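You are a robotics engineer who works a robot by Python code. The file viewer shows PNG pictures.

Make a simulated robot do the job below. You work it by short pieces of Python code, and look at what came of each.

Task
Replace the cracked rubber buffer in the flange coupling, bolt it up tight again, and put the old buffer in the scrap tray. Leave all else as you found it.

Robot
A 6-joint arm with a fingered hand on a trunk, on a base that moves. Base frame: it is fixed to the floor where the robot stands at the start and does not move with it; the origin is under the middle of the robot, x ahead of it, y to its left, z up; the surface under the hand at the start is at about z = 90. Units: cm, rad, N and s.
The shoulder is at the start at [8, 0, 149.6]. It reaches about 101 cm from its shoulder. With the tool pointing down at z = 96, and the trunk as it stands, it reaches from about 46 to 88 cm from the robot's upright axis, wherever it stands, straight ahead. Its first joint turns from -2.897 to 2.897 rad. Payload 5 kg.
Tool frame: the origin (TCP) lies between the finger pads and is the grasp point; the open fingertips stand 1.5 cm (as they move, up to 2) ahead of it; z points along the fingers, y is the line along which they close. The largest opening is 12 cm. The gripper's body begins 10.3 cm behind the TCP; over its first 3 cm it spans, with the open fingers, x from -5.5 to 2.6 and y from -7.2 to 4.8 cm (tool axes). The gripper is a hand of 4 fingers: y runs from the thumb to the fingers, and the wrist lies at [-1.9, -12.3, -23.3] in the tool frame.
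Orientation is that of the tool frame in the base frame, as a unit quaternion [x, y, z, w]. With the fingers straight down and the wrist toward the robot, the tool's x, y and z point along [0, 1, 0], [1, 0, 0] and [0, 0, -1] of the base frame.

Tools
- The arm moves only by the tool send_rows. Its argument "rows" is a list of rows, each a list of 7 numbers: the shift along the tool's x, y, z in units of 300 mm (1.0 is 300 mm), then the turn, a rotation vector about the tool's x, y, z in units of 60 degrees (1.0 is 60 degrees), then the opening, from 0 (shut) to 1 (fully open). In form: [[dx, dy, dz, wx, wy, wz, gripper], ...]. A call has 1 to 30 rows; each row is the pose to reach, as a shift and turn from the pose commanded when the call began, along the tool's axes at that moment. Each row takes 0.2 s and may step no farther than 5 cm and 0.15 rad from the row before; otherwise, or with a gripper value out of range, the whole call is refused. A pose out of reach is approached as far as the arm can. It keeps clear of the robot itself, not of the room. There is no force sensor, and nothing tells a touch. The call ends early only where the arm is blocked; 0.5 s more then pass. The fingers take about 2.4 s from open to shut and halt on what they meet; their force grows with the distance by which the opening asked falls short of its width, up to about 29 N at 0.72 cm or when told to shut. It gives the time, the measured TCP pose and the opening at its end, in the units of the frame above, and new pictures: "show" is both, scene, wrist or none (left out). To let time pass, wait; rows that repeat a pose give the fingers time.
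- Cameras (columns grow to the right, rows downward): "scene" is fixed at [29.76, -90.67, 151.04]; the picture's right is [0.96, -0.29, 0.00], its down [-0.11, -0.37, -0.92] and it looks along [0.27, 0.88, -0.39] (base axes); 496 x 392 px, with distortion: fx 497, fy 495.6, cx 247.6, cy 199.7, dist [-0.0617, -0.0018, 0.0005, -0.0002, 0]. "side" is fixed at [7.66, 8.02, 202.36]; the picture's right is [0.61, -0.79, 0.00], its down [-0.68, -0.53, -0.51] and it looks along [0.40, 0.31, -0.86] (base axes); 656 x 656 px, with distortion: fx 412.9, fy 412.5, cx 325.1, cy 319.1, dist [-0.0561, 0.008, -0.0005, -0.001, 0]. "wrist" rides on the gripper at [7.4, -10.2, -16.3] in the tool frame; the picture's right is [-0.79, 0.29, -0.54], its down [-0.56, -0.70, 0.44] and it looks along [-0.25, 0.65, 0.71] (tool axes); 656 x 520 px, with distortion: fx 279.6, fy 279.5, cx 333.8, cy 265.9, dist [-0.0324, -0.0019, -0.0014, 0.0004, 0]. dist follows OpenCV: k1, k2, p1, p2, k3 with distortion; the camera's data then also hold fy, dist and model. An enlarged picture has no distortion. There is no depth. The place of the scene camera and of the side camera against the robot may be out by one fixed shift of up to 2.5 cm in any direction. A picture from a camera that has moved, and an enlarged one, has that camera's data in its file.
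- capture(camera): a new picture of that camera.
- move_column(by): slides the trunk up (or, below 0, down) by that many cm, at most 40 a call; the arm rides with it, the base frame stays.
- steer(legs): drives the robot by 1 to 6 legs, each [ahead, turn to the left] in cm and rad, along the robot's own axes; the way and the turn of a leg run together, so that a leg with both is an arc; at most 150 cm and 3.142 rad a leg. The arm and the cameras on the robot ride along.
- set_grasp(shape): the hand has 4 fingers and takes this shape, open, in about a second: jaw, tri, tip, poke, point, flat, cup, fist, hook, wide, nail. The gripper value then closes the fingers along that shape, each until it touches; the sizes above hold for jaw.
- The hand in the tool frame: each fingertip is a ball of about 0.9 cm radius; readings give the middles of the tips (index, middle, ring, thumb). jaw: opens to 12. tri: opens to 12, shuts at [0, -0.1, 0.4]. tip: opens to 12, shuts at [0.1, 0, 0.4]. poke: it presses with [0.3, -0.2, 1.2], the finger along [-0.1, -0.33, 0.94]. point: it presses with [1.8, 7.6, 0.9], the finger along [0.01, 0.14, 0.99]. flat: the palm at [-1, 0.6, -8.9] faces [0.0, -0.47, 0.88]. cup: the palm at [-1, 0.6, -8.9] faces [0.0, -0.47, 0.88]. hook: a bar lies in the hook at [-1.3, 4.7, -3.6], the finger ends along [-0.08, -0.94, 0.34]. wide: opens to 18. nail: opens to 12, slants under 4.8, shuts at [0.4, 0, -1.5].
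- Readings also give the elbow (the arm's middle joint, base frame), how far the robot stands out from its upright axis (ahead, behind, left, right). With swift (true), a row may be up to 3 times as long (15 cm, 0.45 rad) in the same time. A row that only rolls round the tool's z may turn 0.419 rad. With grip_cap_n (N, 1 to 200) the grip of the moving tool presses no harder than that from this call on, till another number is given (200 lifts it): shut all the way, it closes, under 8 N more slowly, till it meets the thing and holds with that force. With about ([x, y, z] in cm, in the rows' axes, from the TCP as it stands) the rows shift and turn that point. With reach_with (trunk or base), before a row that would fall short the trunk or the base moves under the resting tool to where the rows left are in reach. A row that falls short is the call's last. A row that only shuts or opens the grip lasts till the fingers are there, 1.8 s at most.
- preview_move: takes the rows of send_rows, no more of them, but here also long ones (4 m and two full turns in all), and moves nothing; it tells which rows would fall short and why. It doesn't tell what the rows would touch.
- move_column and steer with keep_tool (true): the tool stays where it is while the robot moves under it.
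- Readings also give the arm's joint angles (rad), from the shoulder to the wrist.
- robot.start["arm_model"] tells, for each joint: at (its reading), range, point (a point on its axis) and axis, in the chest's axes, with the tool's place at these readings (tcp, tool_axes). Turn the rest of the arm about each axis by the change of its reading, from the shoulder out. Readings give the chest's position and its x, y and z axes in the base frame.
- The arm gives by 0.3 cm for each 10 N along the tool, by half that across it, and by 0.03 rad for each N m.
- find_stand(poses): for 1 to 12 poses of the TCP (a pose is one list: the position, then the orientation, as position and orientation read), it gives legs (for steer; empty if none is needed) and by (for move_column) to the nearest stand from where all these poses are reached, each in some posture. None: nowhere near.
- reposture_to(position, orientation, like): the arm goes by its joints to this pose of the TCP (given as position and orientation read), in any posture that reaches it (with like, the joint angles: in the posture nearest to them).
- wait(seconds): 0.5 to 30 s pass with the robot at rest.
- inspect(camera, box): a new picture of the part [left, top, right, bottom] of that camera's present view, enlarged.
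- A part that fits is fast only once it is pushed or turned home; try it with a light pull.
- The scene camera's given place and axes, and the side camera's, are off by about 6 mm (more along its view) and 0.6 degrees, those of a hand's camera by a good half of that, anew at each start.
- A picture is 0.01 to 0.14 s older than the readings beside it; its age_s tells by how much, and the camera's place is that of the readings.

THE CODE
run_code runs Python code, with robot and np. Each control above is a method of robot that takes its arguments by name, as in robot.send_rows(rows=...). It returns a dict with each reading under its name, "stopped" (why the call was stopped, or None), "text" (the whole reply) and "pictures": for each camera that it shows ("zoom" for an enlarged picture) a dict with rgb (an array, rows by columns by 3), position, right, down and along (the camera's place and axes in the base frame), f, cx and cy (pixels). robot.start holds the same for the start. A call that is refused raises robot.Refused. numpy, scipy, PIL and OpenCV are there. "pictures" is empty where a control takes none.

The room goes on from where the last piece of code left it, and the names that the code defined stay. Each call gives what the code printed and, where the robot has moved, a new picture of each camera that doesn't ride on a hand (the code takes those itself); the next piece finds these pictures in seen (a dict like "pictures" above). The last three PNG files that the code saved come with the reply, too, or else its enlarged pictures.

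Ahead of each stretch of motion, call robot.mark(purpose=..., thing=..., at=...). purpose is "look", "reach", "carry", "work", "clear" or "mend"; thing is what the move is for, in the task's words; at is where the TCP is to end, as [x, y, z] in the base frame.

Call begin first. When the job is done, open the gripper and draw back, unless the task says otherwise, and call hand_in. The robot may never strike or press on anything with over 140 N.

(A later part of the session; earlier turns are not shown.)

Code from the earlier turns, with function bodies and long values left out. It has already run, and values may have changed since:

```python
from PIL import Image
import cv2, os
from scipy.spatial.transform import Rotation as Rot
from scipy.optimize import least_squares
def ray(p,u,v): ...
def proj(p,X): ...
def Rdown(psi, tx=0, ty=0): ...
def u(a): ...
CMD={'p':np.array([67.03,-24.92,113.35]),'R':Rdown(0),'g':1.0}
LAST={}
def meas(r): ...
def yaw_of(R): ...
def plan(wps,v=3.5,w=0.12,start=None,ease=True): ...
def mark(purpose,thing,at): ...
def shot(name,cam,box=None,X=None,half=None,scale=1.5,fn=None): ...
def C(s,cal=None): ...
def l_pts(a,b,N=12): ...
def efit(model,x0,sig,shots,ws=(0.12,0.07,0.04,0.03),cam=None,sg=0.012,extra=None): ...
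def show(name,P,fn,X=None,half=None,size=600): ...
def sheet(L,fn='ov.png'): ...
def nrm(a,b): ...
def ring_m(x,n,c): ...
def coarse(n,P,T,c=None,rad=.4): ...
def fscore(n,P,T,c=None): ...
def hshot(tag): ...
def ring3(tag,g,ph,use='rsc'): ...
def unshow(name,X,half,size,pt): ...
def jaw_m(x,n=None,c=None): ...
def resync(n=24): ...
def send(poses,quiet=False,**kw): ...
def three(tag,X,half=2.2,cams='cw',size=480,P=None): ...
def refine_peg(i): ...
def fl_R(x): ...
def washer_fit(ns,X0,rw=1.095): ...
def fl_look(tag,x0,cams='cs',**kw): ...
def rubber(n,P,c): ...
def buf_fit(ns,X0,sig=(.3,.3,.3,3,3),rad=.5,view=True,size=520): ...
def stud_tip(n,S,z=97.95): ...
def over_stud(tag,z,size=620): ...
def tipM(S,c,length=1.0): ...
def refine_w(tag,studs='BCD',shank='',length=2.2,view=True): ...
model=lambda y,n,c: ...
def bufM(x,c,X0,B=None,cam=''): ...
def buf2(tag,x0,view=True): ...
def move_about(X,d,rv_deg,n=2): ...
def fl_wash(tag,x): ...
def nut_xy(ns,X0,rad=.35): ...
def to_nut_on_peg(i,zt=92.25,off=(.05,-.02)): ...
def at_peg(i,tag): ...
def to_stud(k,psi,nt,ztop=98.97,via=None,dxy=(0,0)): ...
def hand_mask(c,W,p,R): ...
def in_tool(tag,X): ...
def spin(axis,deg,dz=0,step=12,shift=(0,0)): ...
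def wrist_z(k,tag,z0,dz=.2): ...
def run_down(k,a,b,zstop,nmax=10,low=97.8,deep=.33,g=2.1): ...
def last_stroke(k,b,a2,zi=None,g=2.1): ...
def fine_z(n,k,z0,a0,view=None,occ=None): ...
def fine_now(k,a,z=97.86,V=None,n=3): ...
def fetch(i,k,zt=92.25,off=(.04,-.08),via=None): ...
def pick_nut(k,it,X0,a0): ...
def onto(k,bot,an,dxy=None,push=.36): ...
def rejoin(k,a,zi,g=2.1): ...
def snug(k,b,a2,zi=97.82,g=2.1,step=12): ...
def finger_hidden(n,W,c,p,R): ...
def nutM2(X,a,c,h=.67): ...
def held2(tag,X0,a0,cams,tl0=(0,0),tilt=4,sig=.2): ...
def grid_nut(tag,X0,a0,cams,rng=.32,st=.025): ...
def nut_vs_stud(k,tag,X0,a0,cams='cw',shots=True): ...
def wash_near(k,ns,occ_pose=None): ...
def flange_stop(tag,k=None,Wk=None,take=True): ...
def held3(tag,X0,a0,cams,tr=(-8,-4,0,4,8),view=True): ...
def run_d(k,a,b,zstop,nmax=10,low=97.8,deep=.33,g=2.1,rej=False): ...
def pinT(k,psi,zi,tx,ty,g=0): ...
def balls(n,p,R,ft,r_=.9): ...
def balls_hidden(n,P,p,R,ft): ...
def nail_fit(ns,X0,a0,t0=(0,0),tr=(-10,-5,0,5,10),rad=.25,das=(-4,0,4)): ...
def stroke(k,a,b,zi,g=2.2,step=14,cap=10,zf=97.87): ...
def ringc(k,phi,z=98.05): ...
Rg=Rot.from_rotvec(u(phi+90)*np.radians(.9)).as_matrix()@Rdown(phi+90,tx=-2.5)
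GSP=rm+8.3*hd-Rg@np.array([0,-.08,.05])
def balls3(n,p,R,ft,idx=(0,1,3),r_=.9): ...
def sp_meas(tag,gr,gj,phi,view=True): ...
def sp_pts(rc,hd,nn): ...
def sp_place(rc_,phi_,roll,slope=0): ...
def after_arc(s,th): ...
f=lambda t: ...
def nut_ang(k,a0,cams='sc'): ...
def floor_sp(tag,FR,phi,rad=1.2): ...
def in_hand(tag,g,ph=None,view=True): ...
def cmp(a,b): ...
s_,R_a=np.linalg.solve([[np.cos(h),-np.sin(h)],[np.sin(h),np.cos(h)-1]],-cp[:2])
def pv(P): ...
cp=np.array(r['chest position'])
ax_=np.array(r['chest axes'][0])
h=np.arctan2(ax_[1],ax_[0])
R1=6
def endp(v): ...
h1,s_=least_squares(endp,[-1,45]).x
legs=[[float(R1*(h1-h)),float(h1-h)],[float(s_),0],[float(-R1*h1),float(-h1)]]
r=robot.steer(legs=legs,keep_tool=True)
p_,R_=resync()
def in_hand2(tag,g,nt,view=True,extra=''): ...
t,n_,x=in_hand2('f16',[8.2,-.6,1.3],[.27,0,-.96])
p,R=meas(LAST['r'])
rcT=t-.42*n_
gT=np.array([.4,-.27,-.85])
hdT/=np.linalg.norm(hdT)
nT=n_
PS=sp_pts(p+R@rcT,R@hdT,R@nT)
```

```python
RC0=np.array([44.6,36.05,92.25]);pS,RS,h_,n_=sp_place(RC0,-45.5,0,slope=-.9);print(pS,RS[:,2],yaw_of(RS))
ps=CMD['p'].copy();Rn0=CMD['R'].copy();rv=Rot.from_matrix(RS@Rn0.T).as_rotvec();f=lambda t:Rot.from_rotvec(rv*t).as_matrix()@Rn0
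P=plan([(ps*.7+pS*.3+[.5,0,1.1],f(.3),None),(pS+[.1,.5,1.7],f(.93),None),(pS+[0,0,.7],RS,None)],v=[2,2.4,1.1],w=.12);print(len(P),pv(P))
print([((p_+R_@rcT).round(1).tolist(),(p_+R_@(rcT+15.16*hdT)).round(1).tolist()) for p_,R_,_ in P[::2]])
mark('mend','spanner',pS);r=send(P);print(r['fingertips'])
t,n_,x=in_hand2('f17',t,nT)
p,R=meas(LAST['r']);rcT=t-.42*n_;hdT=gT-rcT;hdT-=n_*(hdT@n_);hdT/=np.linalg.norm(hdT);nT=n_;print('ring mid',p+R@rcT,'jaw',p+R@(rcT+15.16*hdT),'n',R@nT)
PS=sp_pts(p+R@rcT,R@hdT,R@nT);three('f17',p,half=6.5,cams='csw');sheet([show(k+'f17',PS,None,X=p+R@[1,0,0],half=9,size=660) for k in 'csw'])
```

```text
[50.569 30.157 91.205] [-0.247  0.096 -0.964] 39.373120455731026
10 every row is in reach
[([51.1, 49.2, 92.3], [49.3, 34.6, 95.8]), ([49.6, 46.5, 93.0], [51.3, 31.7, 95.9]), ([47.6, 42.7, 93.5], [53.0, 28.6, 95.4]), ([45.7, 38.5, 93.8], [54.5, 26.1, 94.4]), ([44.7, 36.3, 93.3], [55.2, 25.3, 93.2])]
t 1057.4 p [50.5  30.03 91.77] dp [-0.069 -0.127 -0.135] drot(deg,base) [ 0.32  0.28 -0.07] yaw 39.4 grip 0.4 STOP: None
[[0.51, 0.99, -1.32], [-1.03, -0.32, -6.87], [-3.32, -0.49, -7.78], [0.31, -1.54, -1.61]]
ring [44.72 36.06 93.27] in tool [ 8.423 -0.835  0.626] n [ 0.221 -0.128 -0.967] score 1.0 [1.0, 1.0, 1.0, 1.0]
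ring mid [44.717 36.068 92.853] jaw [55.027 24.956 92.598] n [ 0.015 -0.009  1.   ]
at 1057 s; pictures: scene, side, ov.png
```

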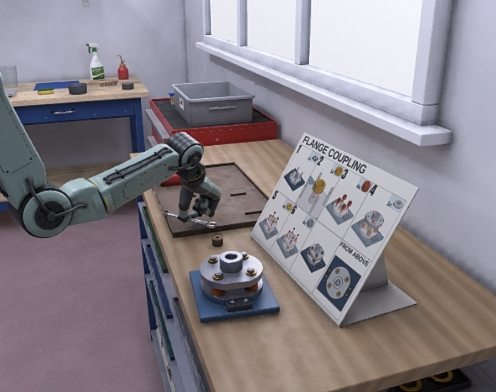

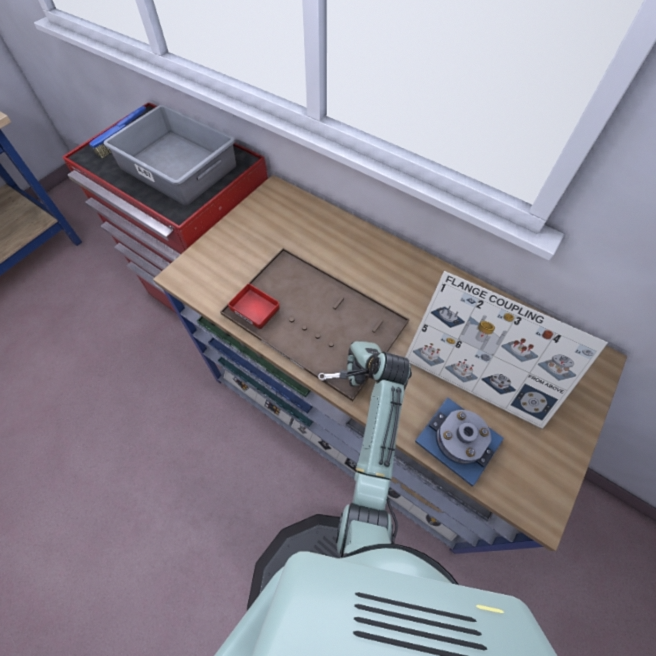

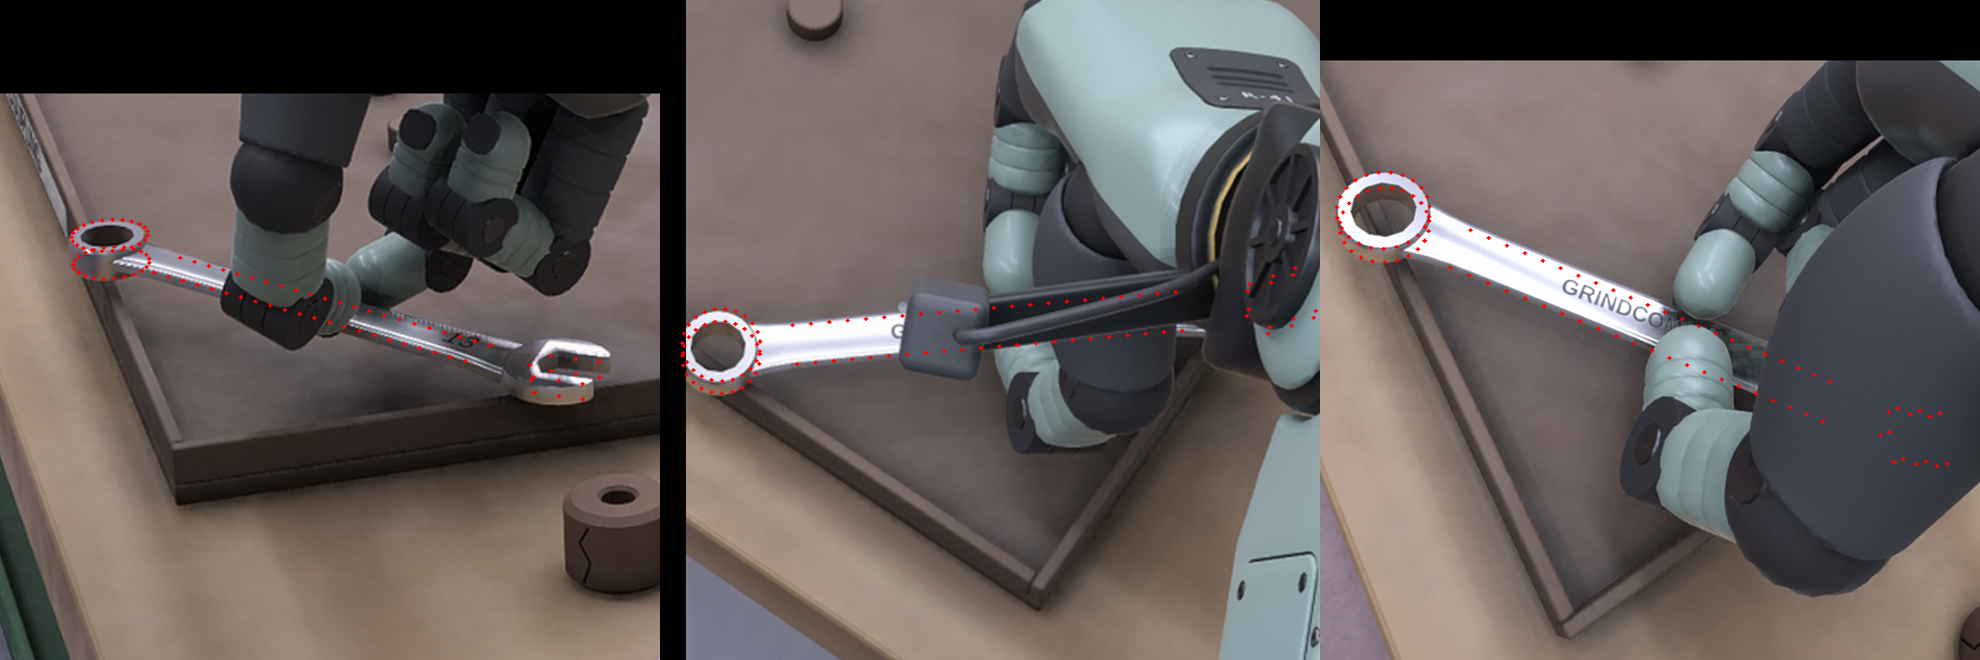

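```python
ps=CMD['p'].copy();R_=CMD['R']
mark('mend','spanner',ps-[0,0,.62])
r=send([(ps-[0,0,z],R_,0) for z in(.35,.55,.62)]+[(ps-[0,0,.62],R_,2.3/12)]);print(r['fingertips'])
P=plan([(ps+[0,0,.9],R_,2.4),(np.r_[GSP[:2],94.6],Rg,3.0)],v=[1.2,1.6],w=.13);print(len(P))
r=send(P)
r=robot.set_grasp(shape='tri');LAST['r']=r;CMD['g']=1
g=np.array([44.7,36.1,92.67]);gj=np.array([55.15,25.2,92.02])
shot('sq','side',X=g,half=4,fn='t');shot('cq','scene',X=g,half=4,fn='t');shot('rq','wrist',X=g,half=3,fn='t');shot('cj','scene',X=gj,half=4,fn='t');os.remove('t.png')
xr=ring3('q',g,134,use='sc')
def jaw_by_len(tag,rm,gj,ax,tilt=(0,0),L=15.16):
    x=np.r_[gj,tilt,ax];d,sc=coarse(tag,*jaw_m(x),rad=.5);x[:3]+=d
    x,_=efit(jaw_m,x,[.1,.1,.1,1,1,3],[tag],ws=(.08,.05,.03));c=C(tag);o_,d_=ray(c,*proj(c,x[:3])[0]);b=d_@(o_-rm);sq=np.sqrt(b*b-((o_-rm)@(o_-rm)-L**2))
    Y=min([o_+(-b+s*sq)*d_ for s in(-1,1)],key=lambda v:np.linalg.norm(v-gj));x[:3]=Y;print('jaw',x.round(3),fscore(tag,*jaw_m(x)),'handle dir %.1f'%np.degrees(np.arctan2(*(Y-rm)[1::-1])));return x
rm=xr[:3]-[0,0,.42];xj=jaw_by_len('cj',rm,gj,-31.5)
sheet([show(k+'q',ring_m(xr,0,0)[0],None,X=xr[:3],half=2,size=450) for k in 'scr']+[show('cj',jaw_m(xj)[0],None,X=xj[:3],half=2,size=450)])
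```

```text
t 1059.6 p [50.54 30.19 91.18] dp [-0.029  0.033 -0.105] drot(deg,base) [ 0.3   0.28 -0.18] yaw 39.3 grip 2.35 STOP: None
[[0.32, 2.07, -1.57], [-1.09, -0.39, -5.65], [-3.36, -0.81, -6.5], [0.27, -2.16, -1.64]]
5
t 1061.1 p [50.57 30.3  94.71] dp [-0.006 -0.012  0.11 ] drot(deg,base) [-0.17  0.22 -0.17] yaw 44.3 grip 2.84 STOP: None
ring [ 44.678  36.088  92.672   0.492  -0.678 134.619] [0.99, 0.87]
jaw [ 55.333  25.306  92.021   0.048  -0.385 -31.213] 0.97 handle dir -45.3
at 1062 s; pictures: scene, side, ov.png
```

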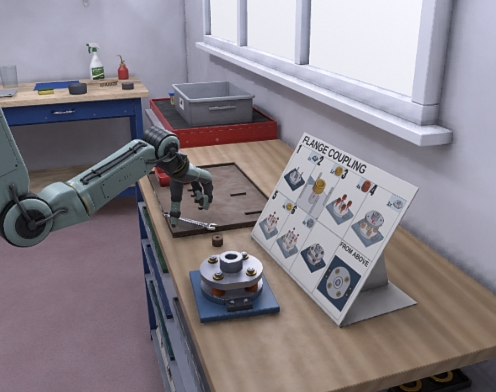

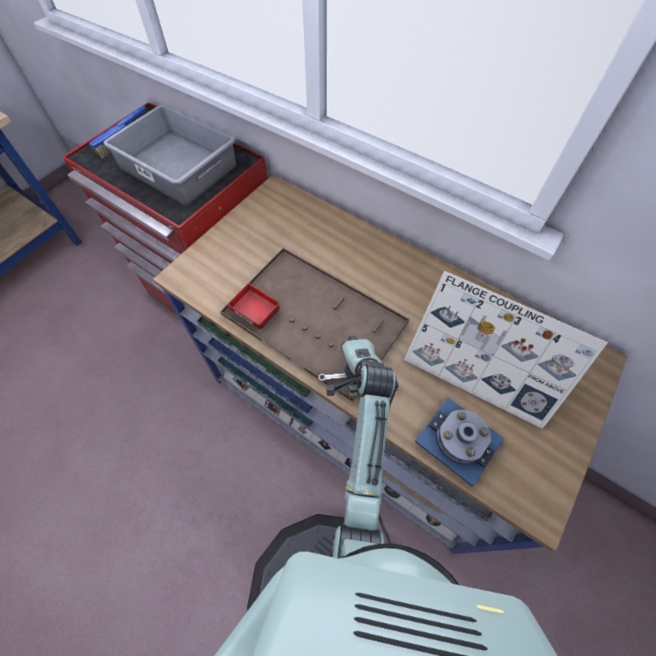

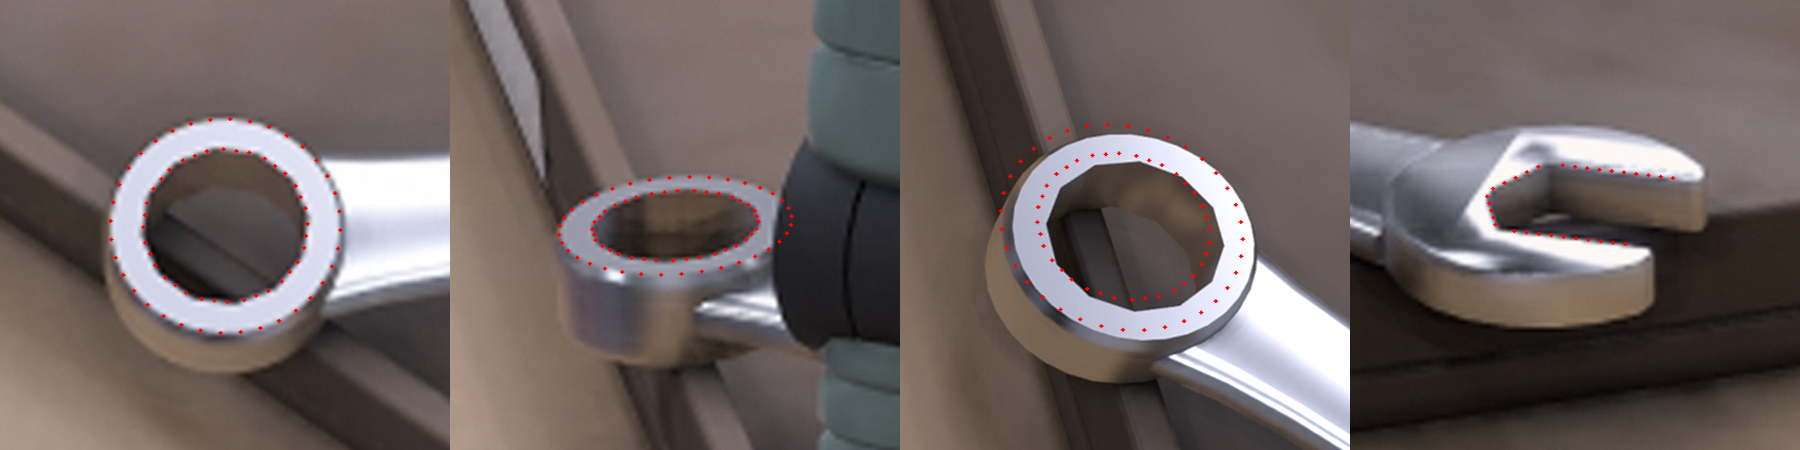

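```python
dv=xj[:3]-rm;hd=dv/np.linalg.norm(dv);phi=np.degrees(np.arctan2(dv[1],dv[0]))
Rg=Rot.from_rotvec(u(phi+90)*np.radians(.9)).as_matrix()@Rdown(phi+90,tx=-2.5)
GSP=rm+8.2*hd-Rg@np.array([0,-.08,.24]);gp=GSP+[0,0,.05];print(gp)
P=plan([(gp+[0,0,1.9],Rg,4.0),(gp+[0,0,.8],Rg,2.4),(gp,Rg,2.0)],v=[1,1,.6]);print(len(P))
mark('mend','spanner',gp);r=send(P,grip_cap_n=6);print(r['fingertips'])
three('g5',gp,half=3.5,cams='cw');p,R=meas(r);ft=np.array(r['fingertips'])
L=np.concatenate([l_pts(rm+2.5*hd+s*.57*u(phi+90),rm+11*hd+s*.57*u(phi+90),25)[0] for s in(-1,1)])
t,n_,x=in_hand2('g5',Rg.T@(xr[:3]-gp),[0,0,-1]);print('by readings',R.T@(xr[:3]-p))
sheet([show(n,np.r_[balls3(n,p,R,ft),L],None,X=gp,half=3.2,size=800) for n in('cg5','wg5')])
```

```text
[50.494 30.302 92.42 ]
12
t 1068.7 p [50.45 30.27 92.52] dp [-0.044 -0.032  0.1  ] drot(deg,base) [-0.07  0.18 -0.33] yaw 44.3 grip 2.08 STOP: None
[[1.15, 1.94, 0.46], [-1.13, 1.89, 0.56], [-3.3, -0.77, -6.54], [0.01, -2.06, 0.33]]
ring [44.65 36.15 92.75] in tool [ 8.259 -0.034 -0.086] n [ 0.004  0.03  -1.   ] score 1.0 [1.0, 1.0, 1.0, 1.0]
by readings [ 8.196 -0.063 -0.014]
at 1069 s; pictures: scene, side, ov.png
```

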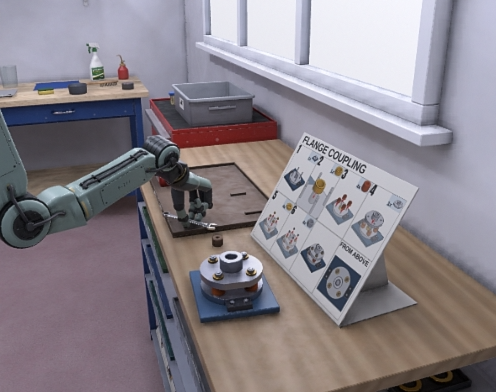

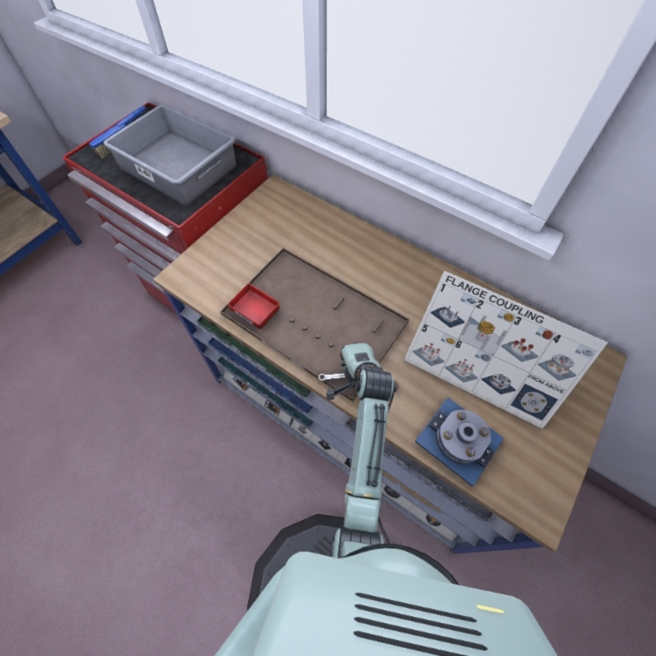

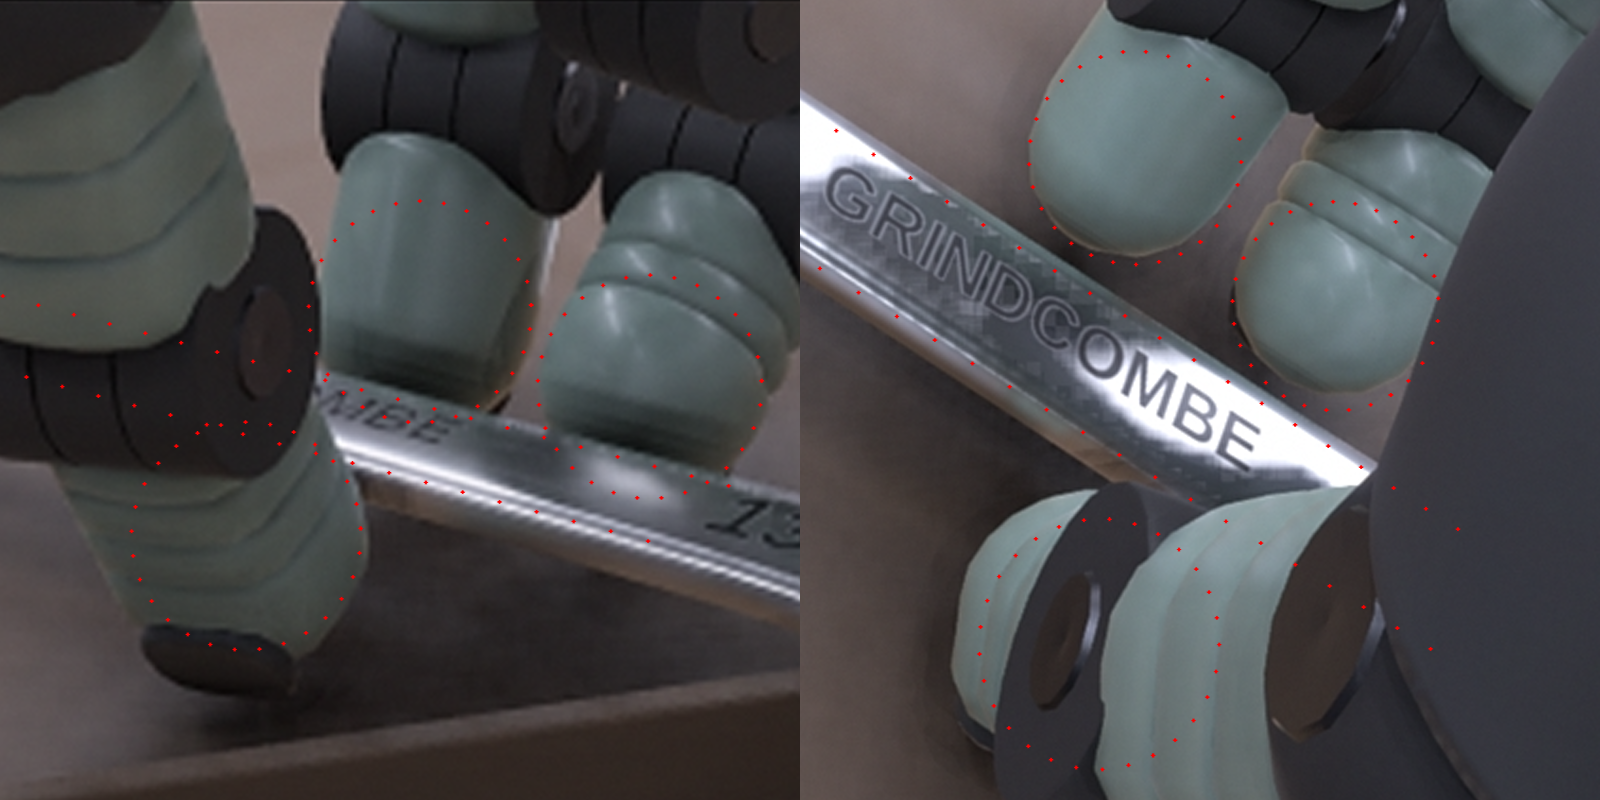

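```python
gp=gp-[0,0,.12]
mark('mend','spanner',gp)
r=send([(gp,Rg,1.7/12),(gp,Rg,0)],grip_cap_n=6);print(r['fingertips'])
hshot('g6')
mark('carry','spanner',gp+[0,0,5.7])
r=send([(gp,Rg,0),(gp+[0,0,.5],Rg,0)],grip_cap_n=11);print(r['fingertips'])
hshot('g7')
r=robot.move_column(by=5.2);LAST['r']=r;print(r['position'],r['fingertips'],r['chest position'])
p_,R_=resync();CMD.update(p=p_,R=R_);CHEST=np.array([-.8,-.1,155.85])
hshot('g8');cmp('hg7','hg8');Image.open('ov.png').save('cmp.png')
dd=CMD['p']-gp;gr=xr[:3]+dd;gj=xj[:3]+dd
sp_meas('g9',gr,gj,phi)
x2=ring3('g9',gr,134.6,use='sc');j2=jaw_by_len('cjg9',x2[:3]-[0,0,.42],gj,-31.2)
print('ring',CMD['R'].T@(x2[:3]-CMD['p']),'jaw',CMD['R'].T@(j2[:3]-CMD['p']))
t,n_,x=in_hand2('g9',CMD['R'].T@(x2[:3]-CMD['p']),[0,0,-1]);cmp('hg7','hg8')
```

```text
t 1070.0 p [50.55 30.33 92.28] dp [ 0.056  0.028 -0.02 ] drot(deg,base) [-0.07  0.18 -0.33] yaw 44.3 grip 0.76 STOP: None
[[1.16, 1.41, 0.52], [-1.14, 1.38, 0.51], [-3.31, -0.78, -6.68], [-0.03, -1.59, 0.39]]
t 1070.9 p [50.55 30.26 92.8 ] dp [ 0.056 -0.042 -0.   ] drot(deg,base) [-0.07  0.18 -0.33] yaw 44.3 grip 0.4 STOP: None
[[1.09, 0.8, 0.45], [-1.12, 0.6, 0.32], [-3.4, -0.58, -7.69], [0.09, -0.37, 0.09]]
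[50.42, 30.28, 97.87] [[1.02, 0.68, 0.26], [-1.08, 0.68, 0.32], [-3.3, -0.48, -7.77], [0.14, -0.25, 0.08]] [-0.84, -0.3, 155.71]
cmd [50.463 30.303 97.994] rms 0.028 rot vs old CMD [0.   0.01 0.01] tips [[1.0, 0.7, 0.3], [0.11, -0.31, 0.09]]
ring [ 45.167  35.829  98.307   1.537   2.806 136.192] [0.12, 0.32]
jaw [ 55.663  24.899  98.347  -0.065  -0.059 -31.132] 0.06 handle dir -46.2
ring [ 7.657  0.127 -0.186] jaw [-7.492 -0.08  -0.476]
ring [44.12 35.32 98.42] in tool [ 8.019 -0.926 -0.443] n [-0.196 -0.353 -0.915] score 0.3 [0.19, 0.22, 0.3, 0.27]
at 1072 s; pictures: scene, side, cmp.png, ov.png
```

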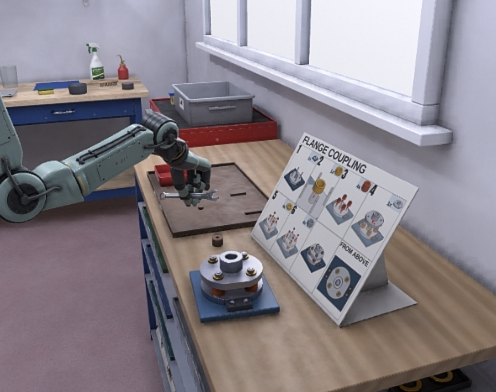

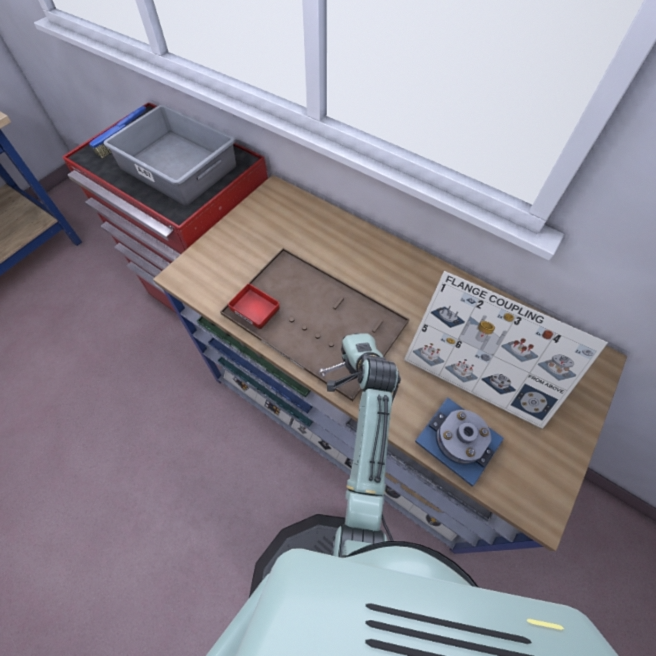

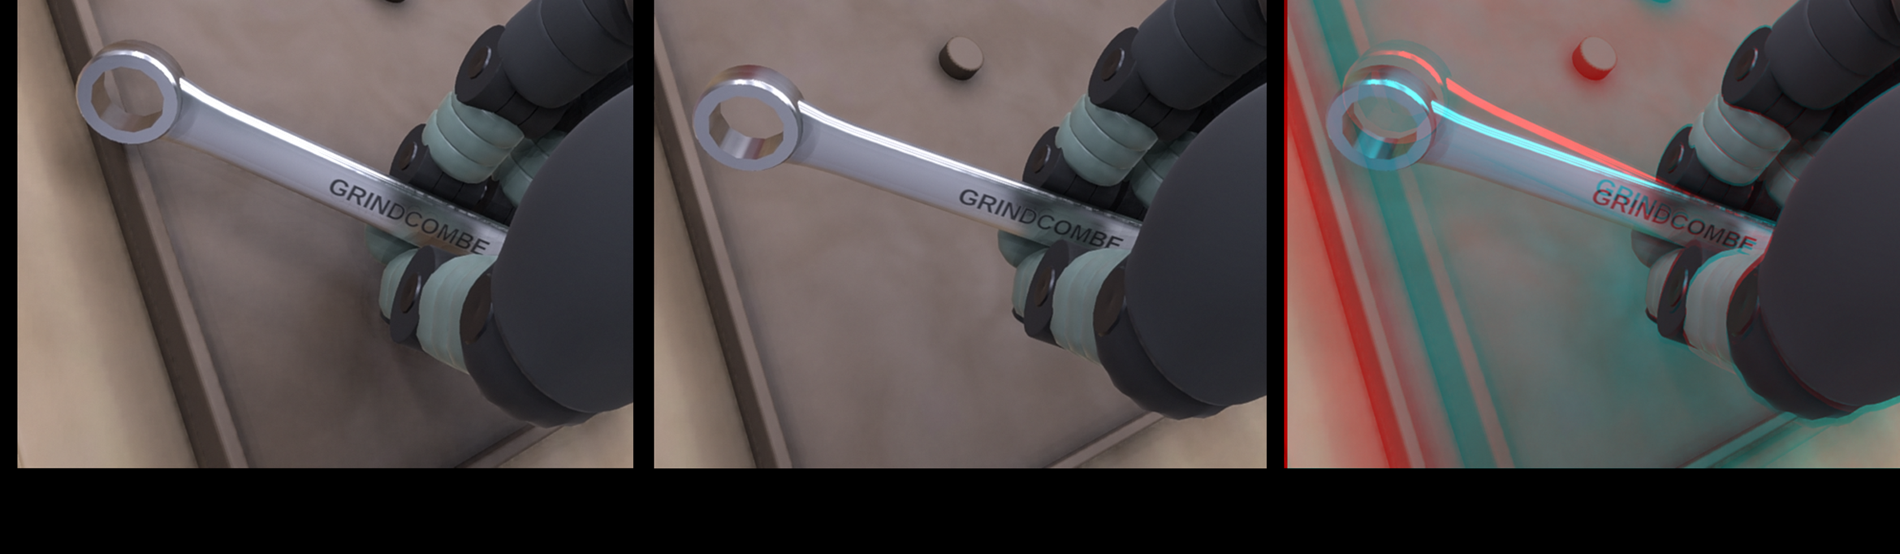

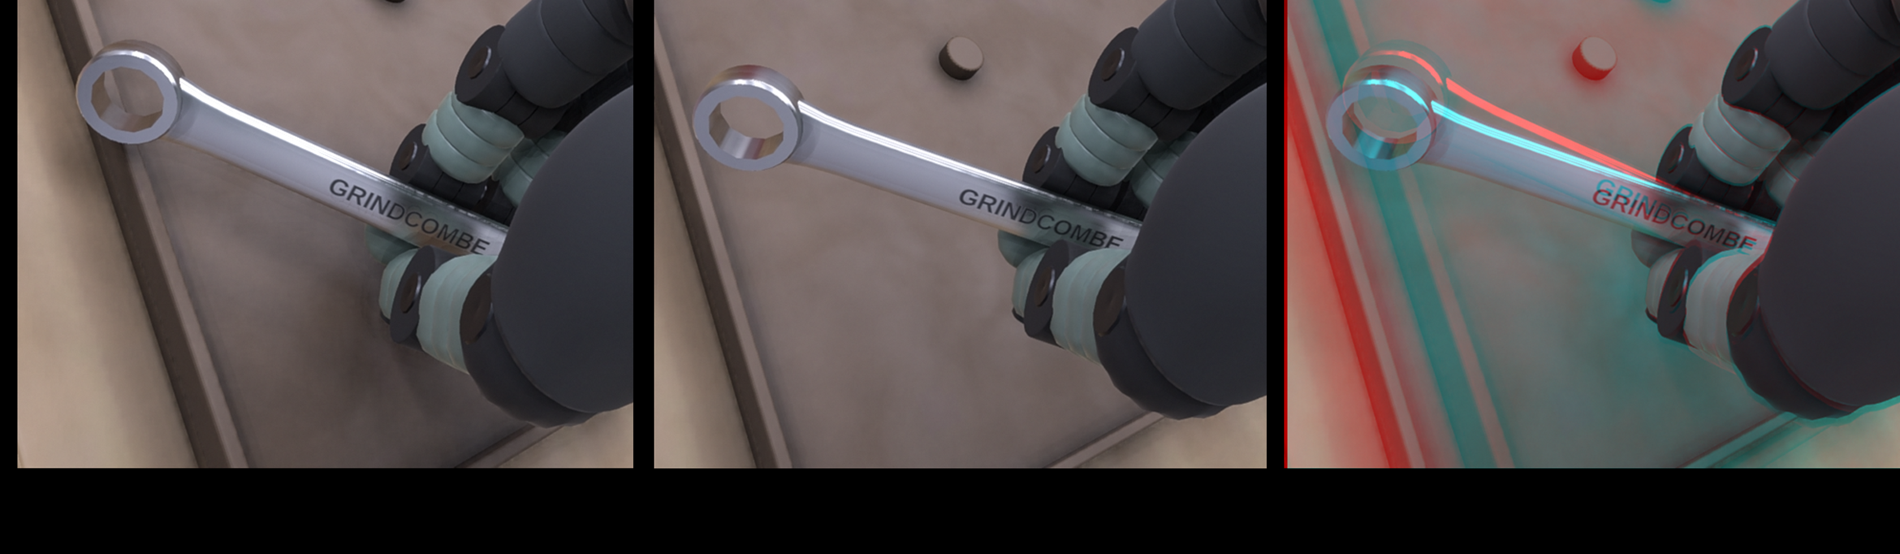

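```python
t,n_,x=in_hand2('g10',[8.2,-1.0,-.3],[0,-.75,-.66])
p,R=meas(LAST['r']);rcT=t-.42*n_;gT=np.array([0,.1,-1.0]);hdT=gT-rcT;hdT-=n_*(hdT@n_);hdT/=np.linalg.norm(hdT);nT=n_;print('ring mid',p+R@rcT,'jaw',p+R@(rcT+15.16*hdT),'n',R@nT)
PS=sp_pts(p+R@rcT,R@hdT,R@nT);three('g10',p,half=6.5,cams='csw');sheet([show(k+'g10',PS,None,X=p+R@[1,0,0],half=9,size=660) for k in 'csw'])
```

```text
ring [43.68 34.99 98.65] in tool [ 8.098 -1.46  -0.701] n [-0.144 -0.863 -0.484] score 0.77 [0.77, 0.77, 0.77, 0.77]
ring mid [43.904 35.299 98.466] jaw [56.342 26.643 98.901] n [-0.522 -0.728  0.444]
at 1072 s; pictures: ov.png
```

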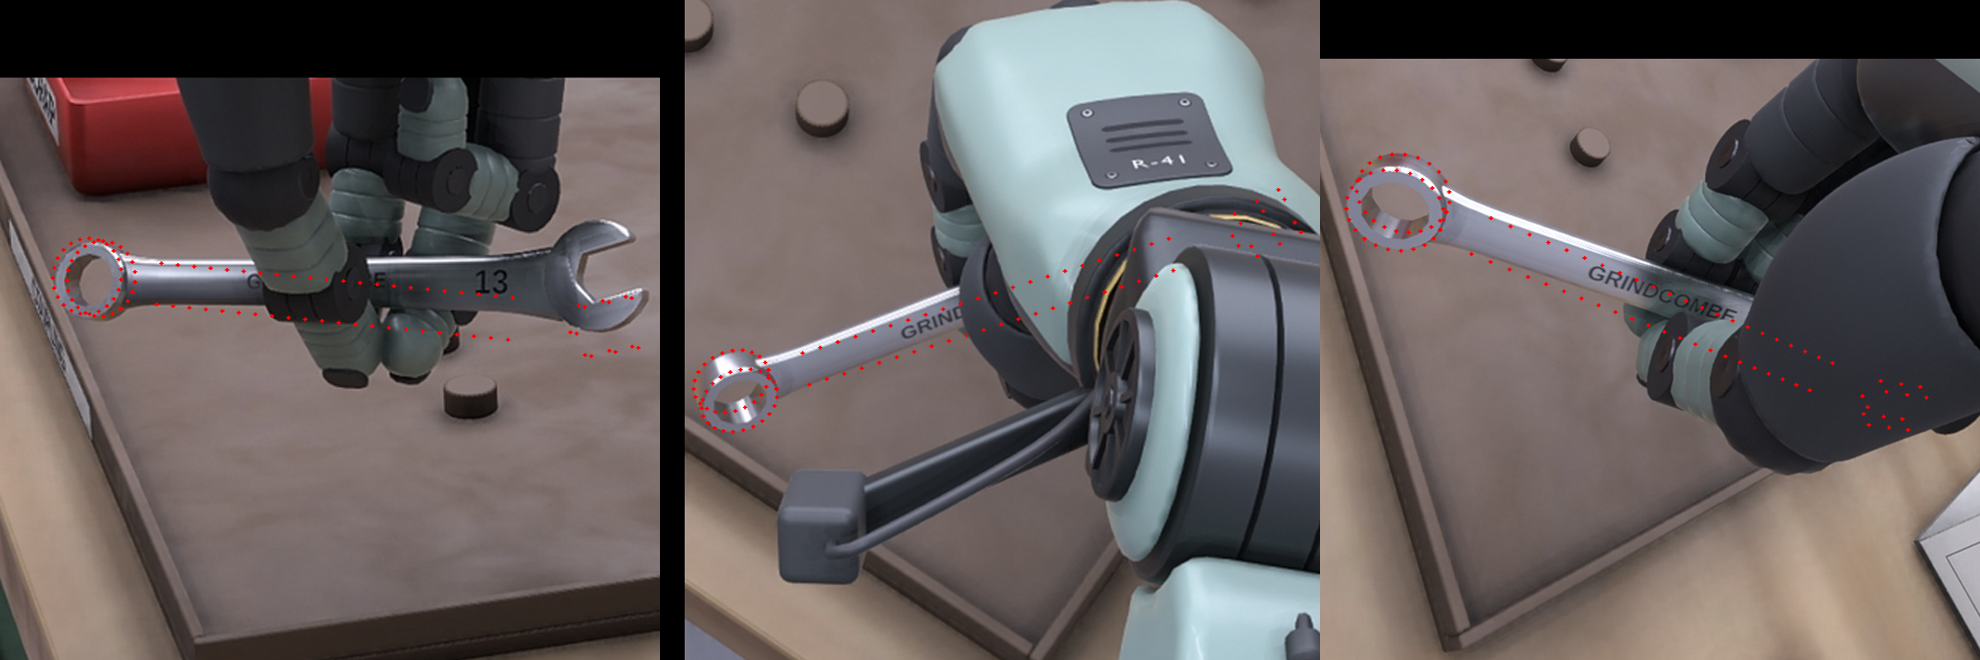

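```python
rc=p+R@rcT;cc=C('cg10');o_,d_=ray(cc,*unshow('cg10',p+R@[1,0,0],9,660,(606,273)));b=d_@(o_-rc);sq=np.sqrt(b*b-((o_-rc)@(o_-rc)-15.16**2));jm=o_+(-b-sq)*d_;print(jm,o_+(-b+sq)*d_)
if abs(jm[1]-27)>abs((o_+(-b+sq)*d_)[1]-27): jm=o_+(-b+sq)*d_
hdT=R.T@(jm-rc)/15.16;nT=nT-hdT*(nT@hdT);nT/=np.linalg.norm(nT);print('handle at x=0',rcT-hdT*rcT[0]/hdT[0])
ft=np.array(LAST['r']['fingertips'])
p_,R_,h_,n_=sp_place([44.2,35.6,93.3],-45.3,-50,slope=3);tp=p_+ft[[0,1,3]]@R_.T;print(p_,R_[:,2],yaw_of(R_),tp)
pS=p_+[0,0,91.78-tp[:,2].min()];RS=R_;print(pS,'ring',pS+RS@rcT)
ps=CMD['p'].copy();Rn0=CMD['R'].copy();rv=Rot.from_matrix(RS@Rn0.T).as_rotvec();f=lambda t:Rot.from_rotvec(rv*t).as_matrix()@Rn0
P=plan([(pS+[0,0,1.6],f(.85),None),(pS,RS,None)],v=[1.6,.9],w=.08);print(len(P),np.degrees(rv),pv(P))
PS=sp_pts(p+R@rcT,R@hdT,R@nT);sheet([show(k+'g10',PS,None,X=p+R@[1,0,0],half=9,size=660) for k in 'csw'])
```

```text
[ 56.648  27.272 100.191] [58.769 37.044 96.056]
handle at x=0 [ 0.     0.867 -1.522]
[49.129 29.047 92.421] [-0.181 -0.081 -0.98 ] 30.347303452285217 [[49.145 30.245 92.054]
 [50.187 28.424 91.95 ]
 [48.833 29.038 92.395]]
[49.129 29.047 92.251] ring [44.2  35.6  93.13]
7 [ -8.201  11.248 -14.236] every row is in reach
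at 1072 s; pictures: scene, side, ov.png
```

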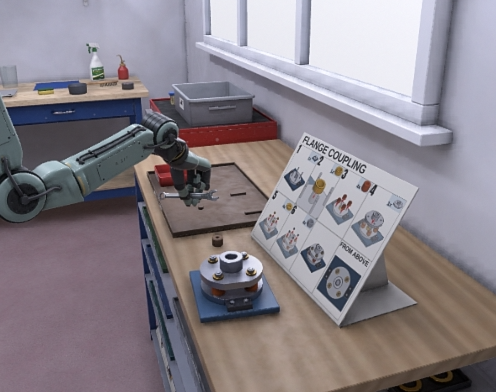

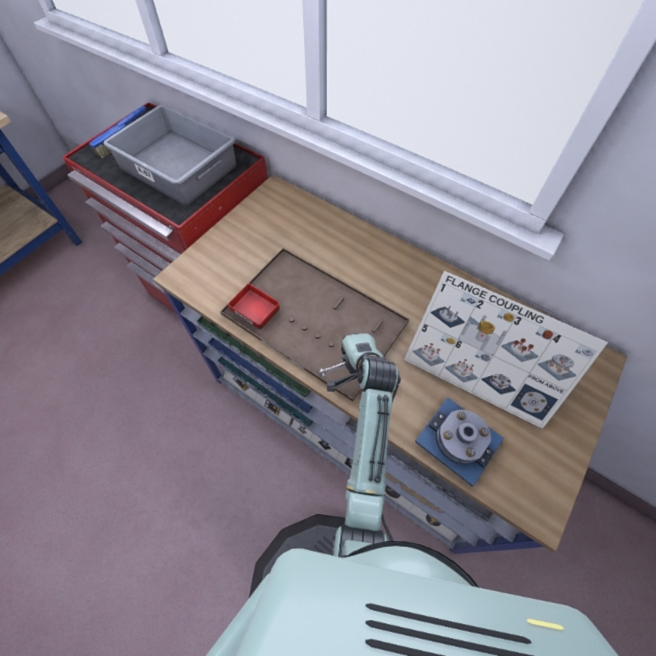

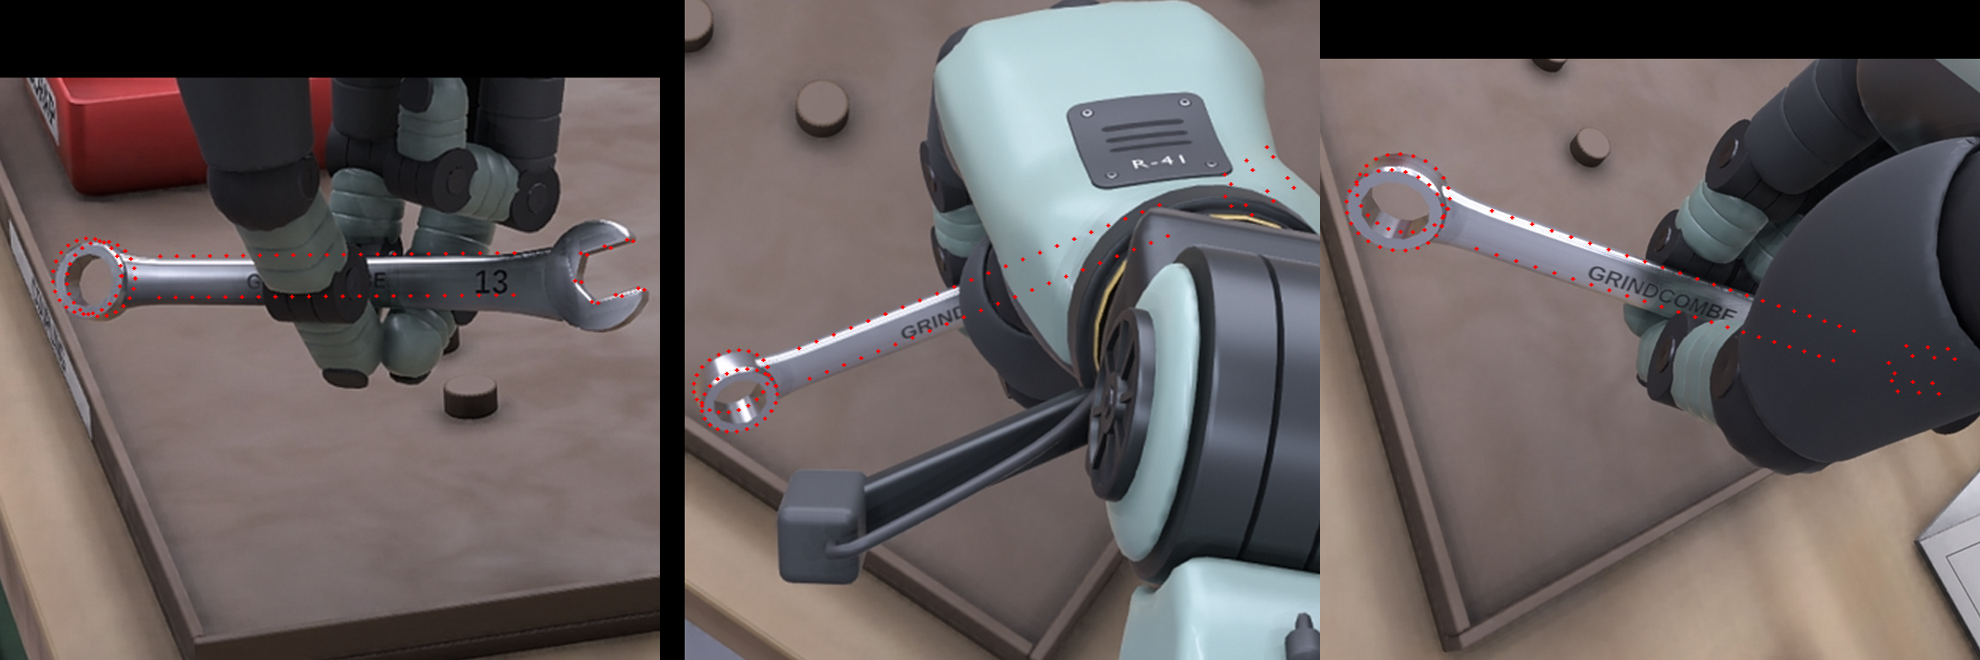

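```python
mark('mend','spanner',pS);r=send(P);print(r['fingertips'])
p,R=meas(r);PS=sp_pts(p+R@rcT,R@hdT,R@nT);three('g11',p,half=6.5,cams='csw');sheet([show(k+'g11',PS,None,X=p+R@[1,0,0],half=9,size=660) for k in 'csw'])
```

```text
t 1073.7 p [49.19 29.09 92.27] dp [0.061 0.043 0.019] drot(deg,base) [-0.01  0.04  0.  ] yaw 30.4 grip 0.25 STOP: None
[[1.02, 0.68, 0.26], [-1.08, 0.68, 0.32], [-3.3, -0.48, -7.77], [0.14, -0.25, 0.08]]
at 1074 s; pictures: scene, side, ov.png
```

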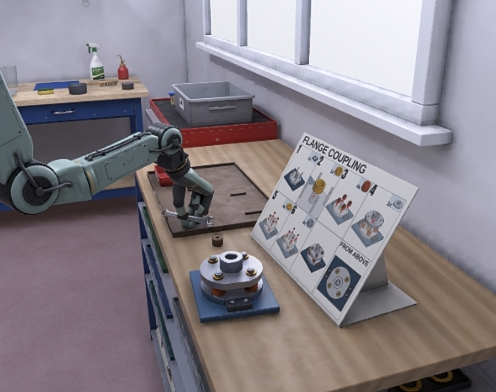

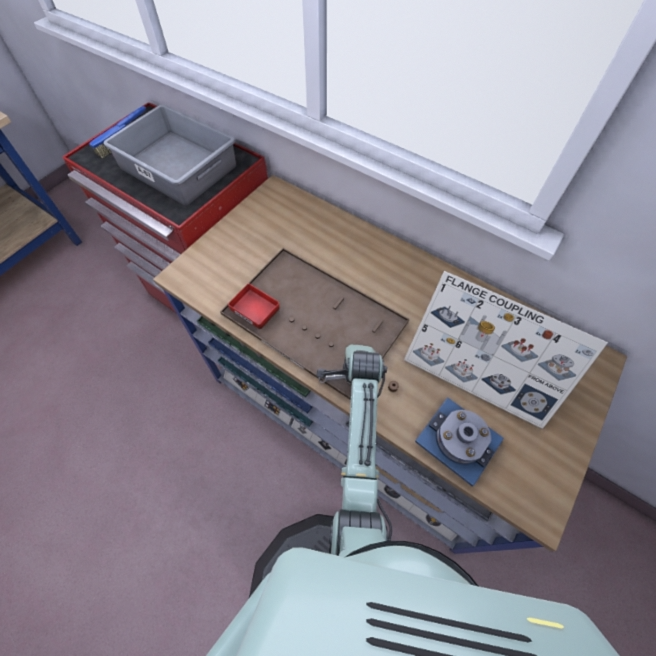

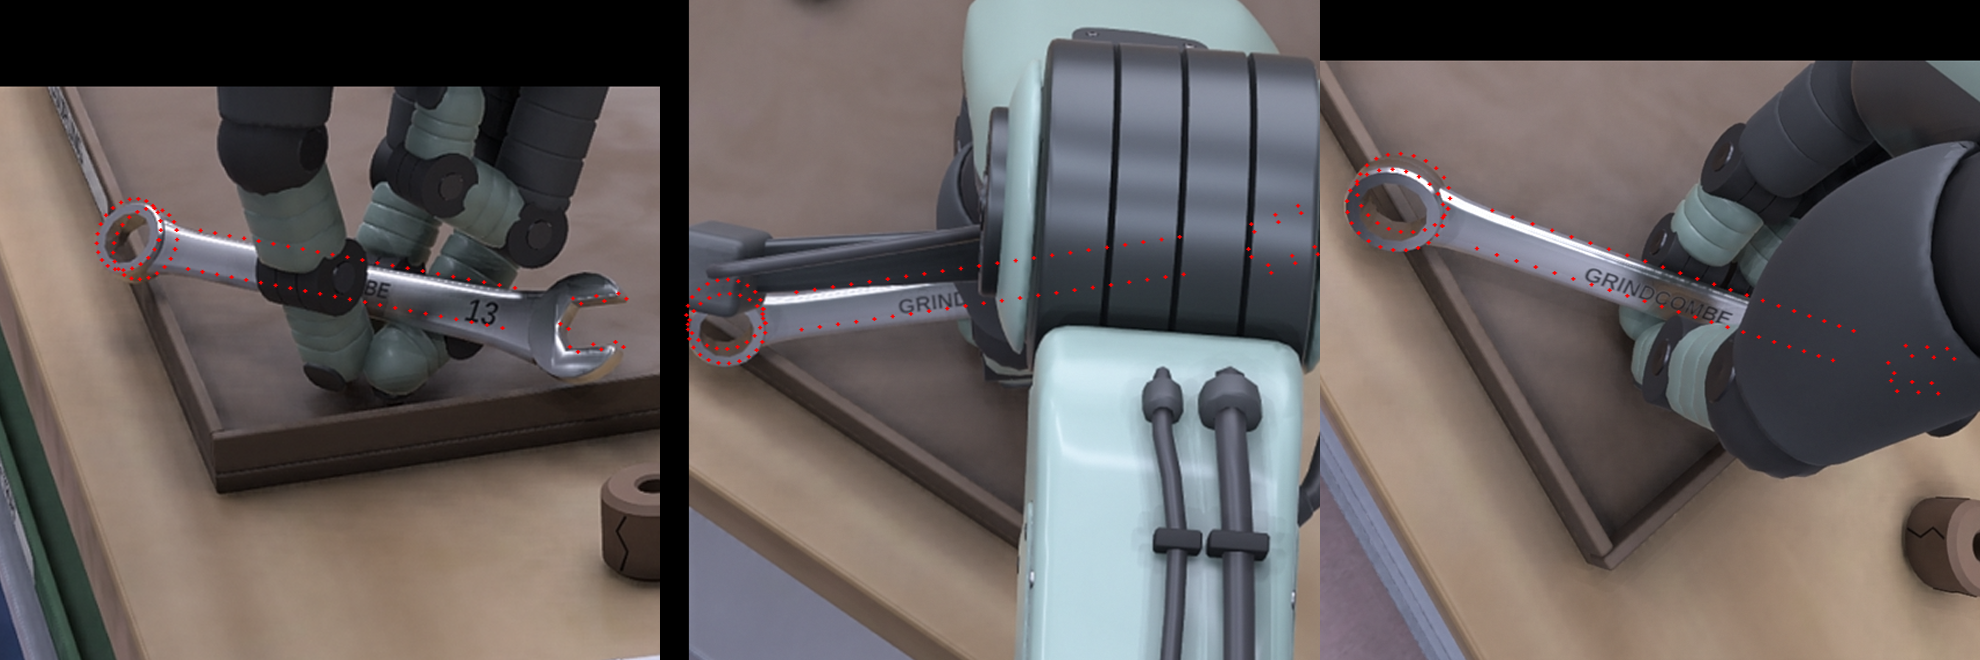

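```python
ps=CMD['p'].copy();R_=CMD['R']
P=[(ps+[0,0,z]+R_@[0,y,0],R_,g/12) for z,y,g in((0,0,.4),(.03,.05,.8),(.07,.12,1.2),(.12,.2,1.6),(.17,.3,2.0),(.24,.4,2.5),(.33,.5,3.1),(.42,.6,3.7))]
mark('mend','spanner',P[-1][0]);r=send(P);print(r['fingertips'])
p,R=meas(r);three('g12',p,half=6.5,cams='csw');sheet([show(k+'g12',np.zeros((1,3)),None,X=p+R@[1,0,0],half=9,size=660) for k in 'csw'])
```

```text
t 1076.4 p [49.7  29.26 92.64] dp [ 0.064 -0.084  0.088] drot(deg,base) [ 0.13 -0.16  0.1 ] yaw 30.4 grip 3.94 STOP: None
[[1.09, 3.2, 0.41], [-1.09, 2.69, 0.5], [-3.32, -0.85, -6.58], [-0.06, -2.86, 0.31]]
at 1076 s; pictures: scene, side, ov.png
```

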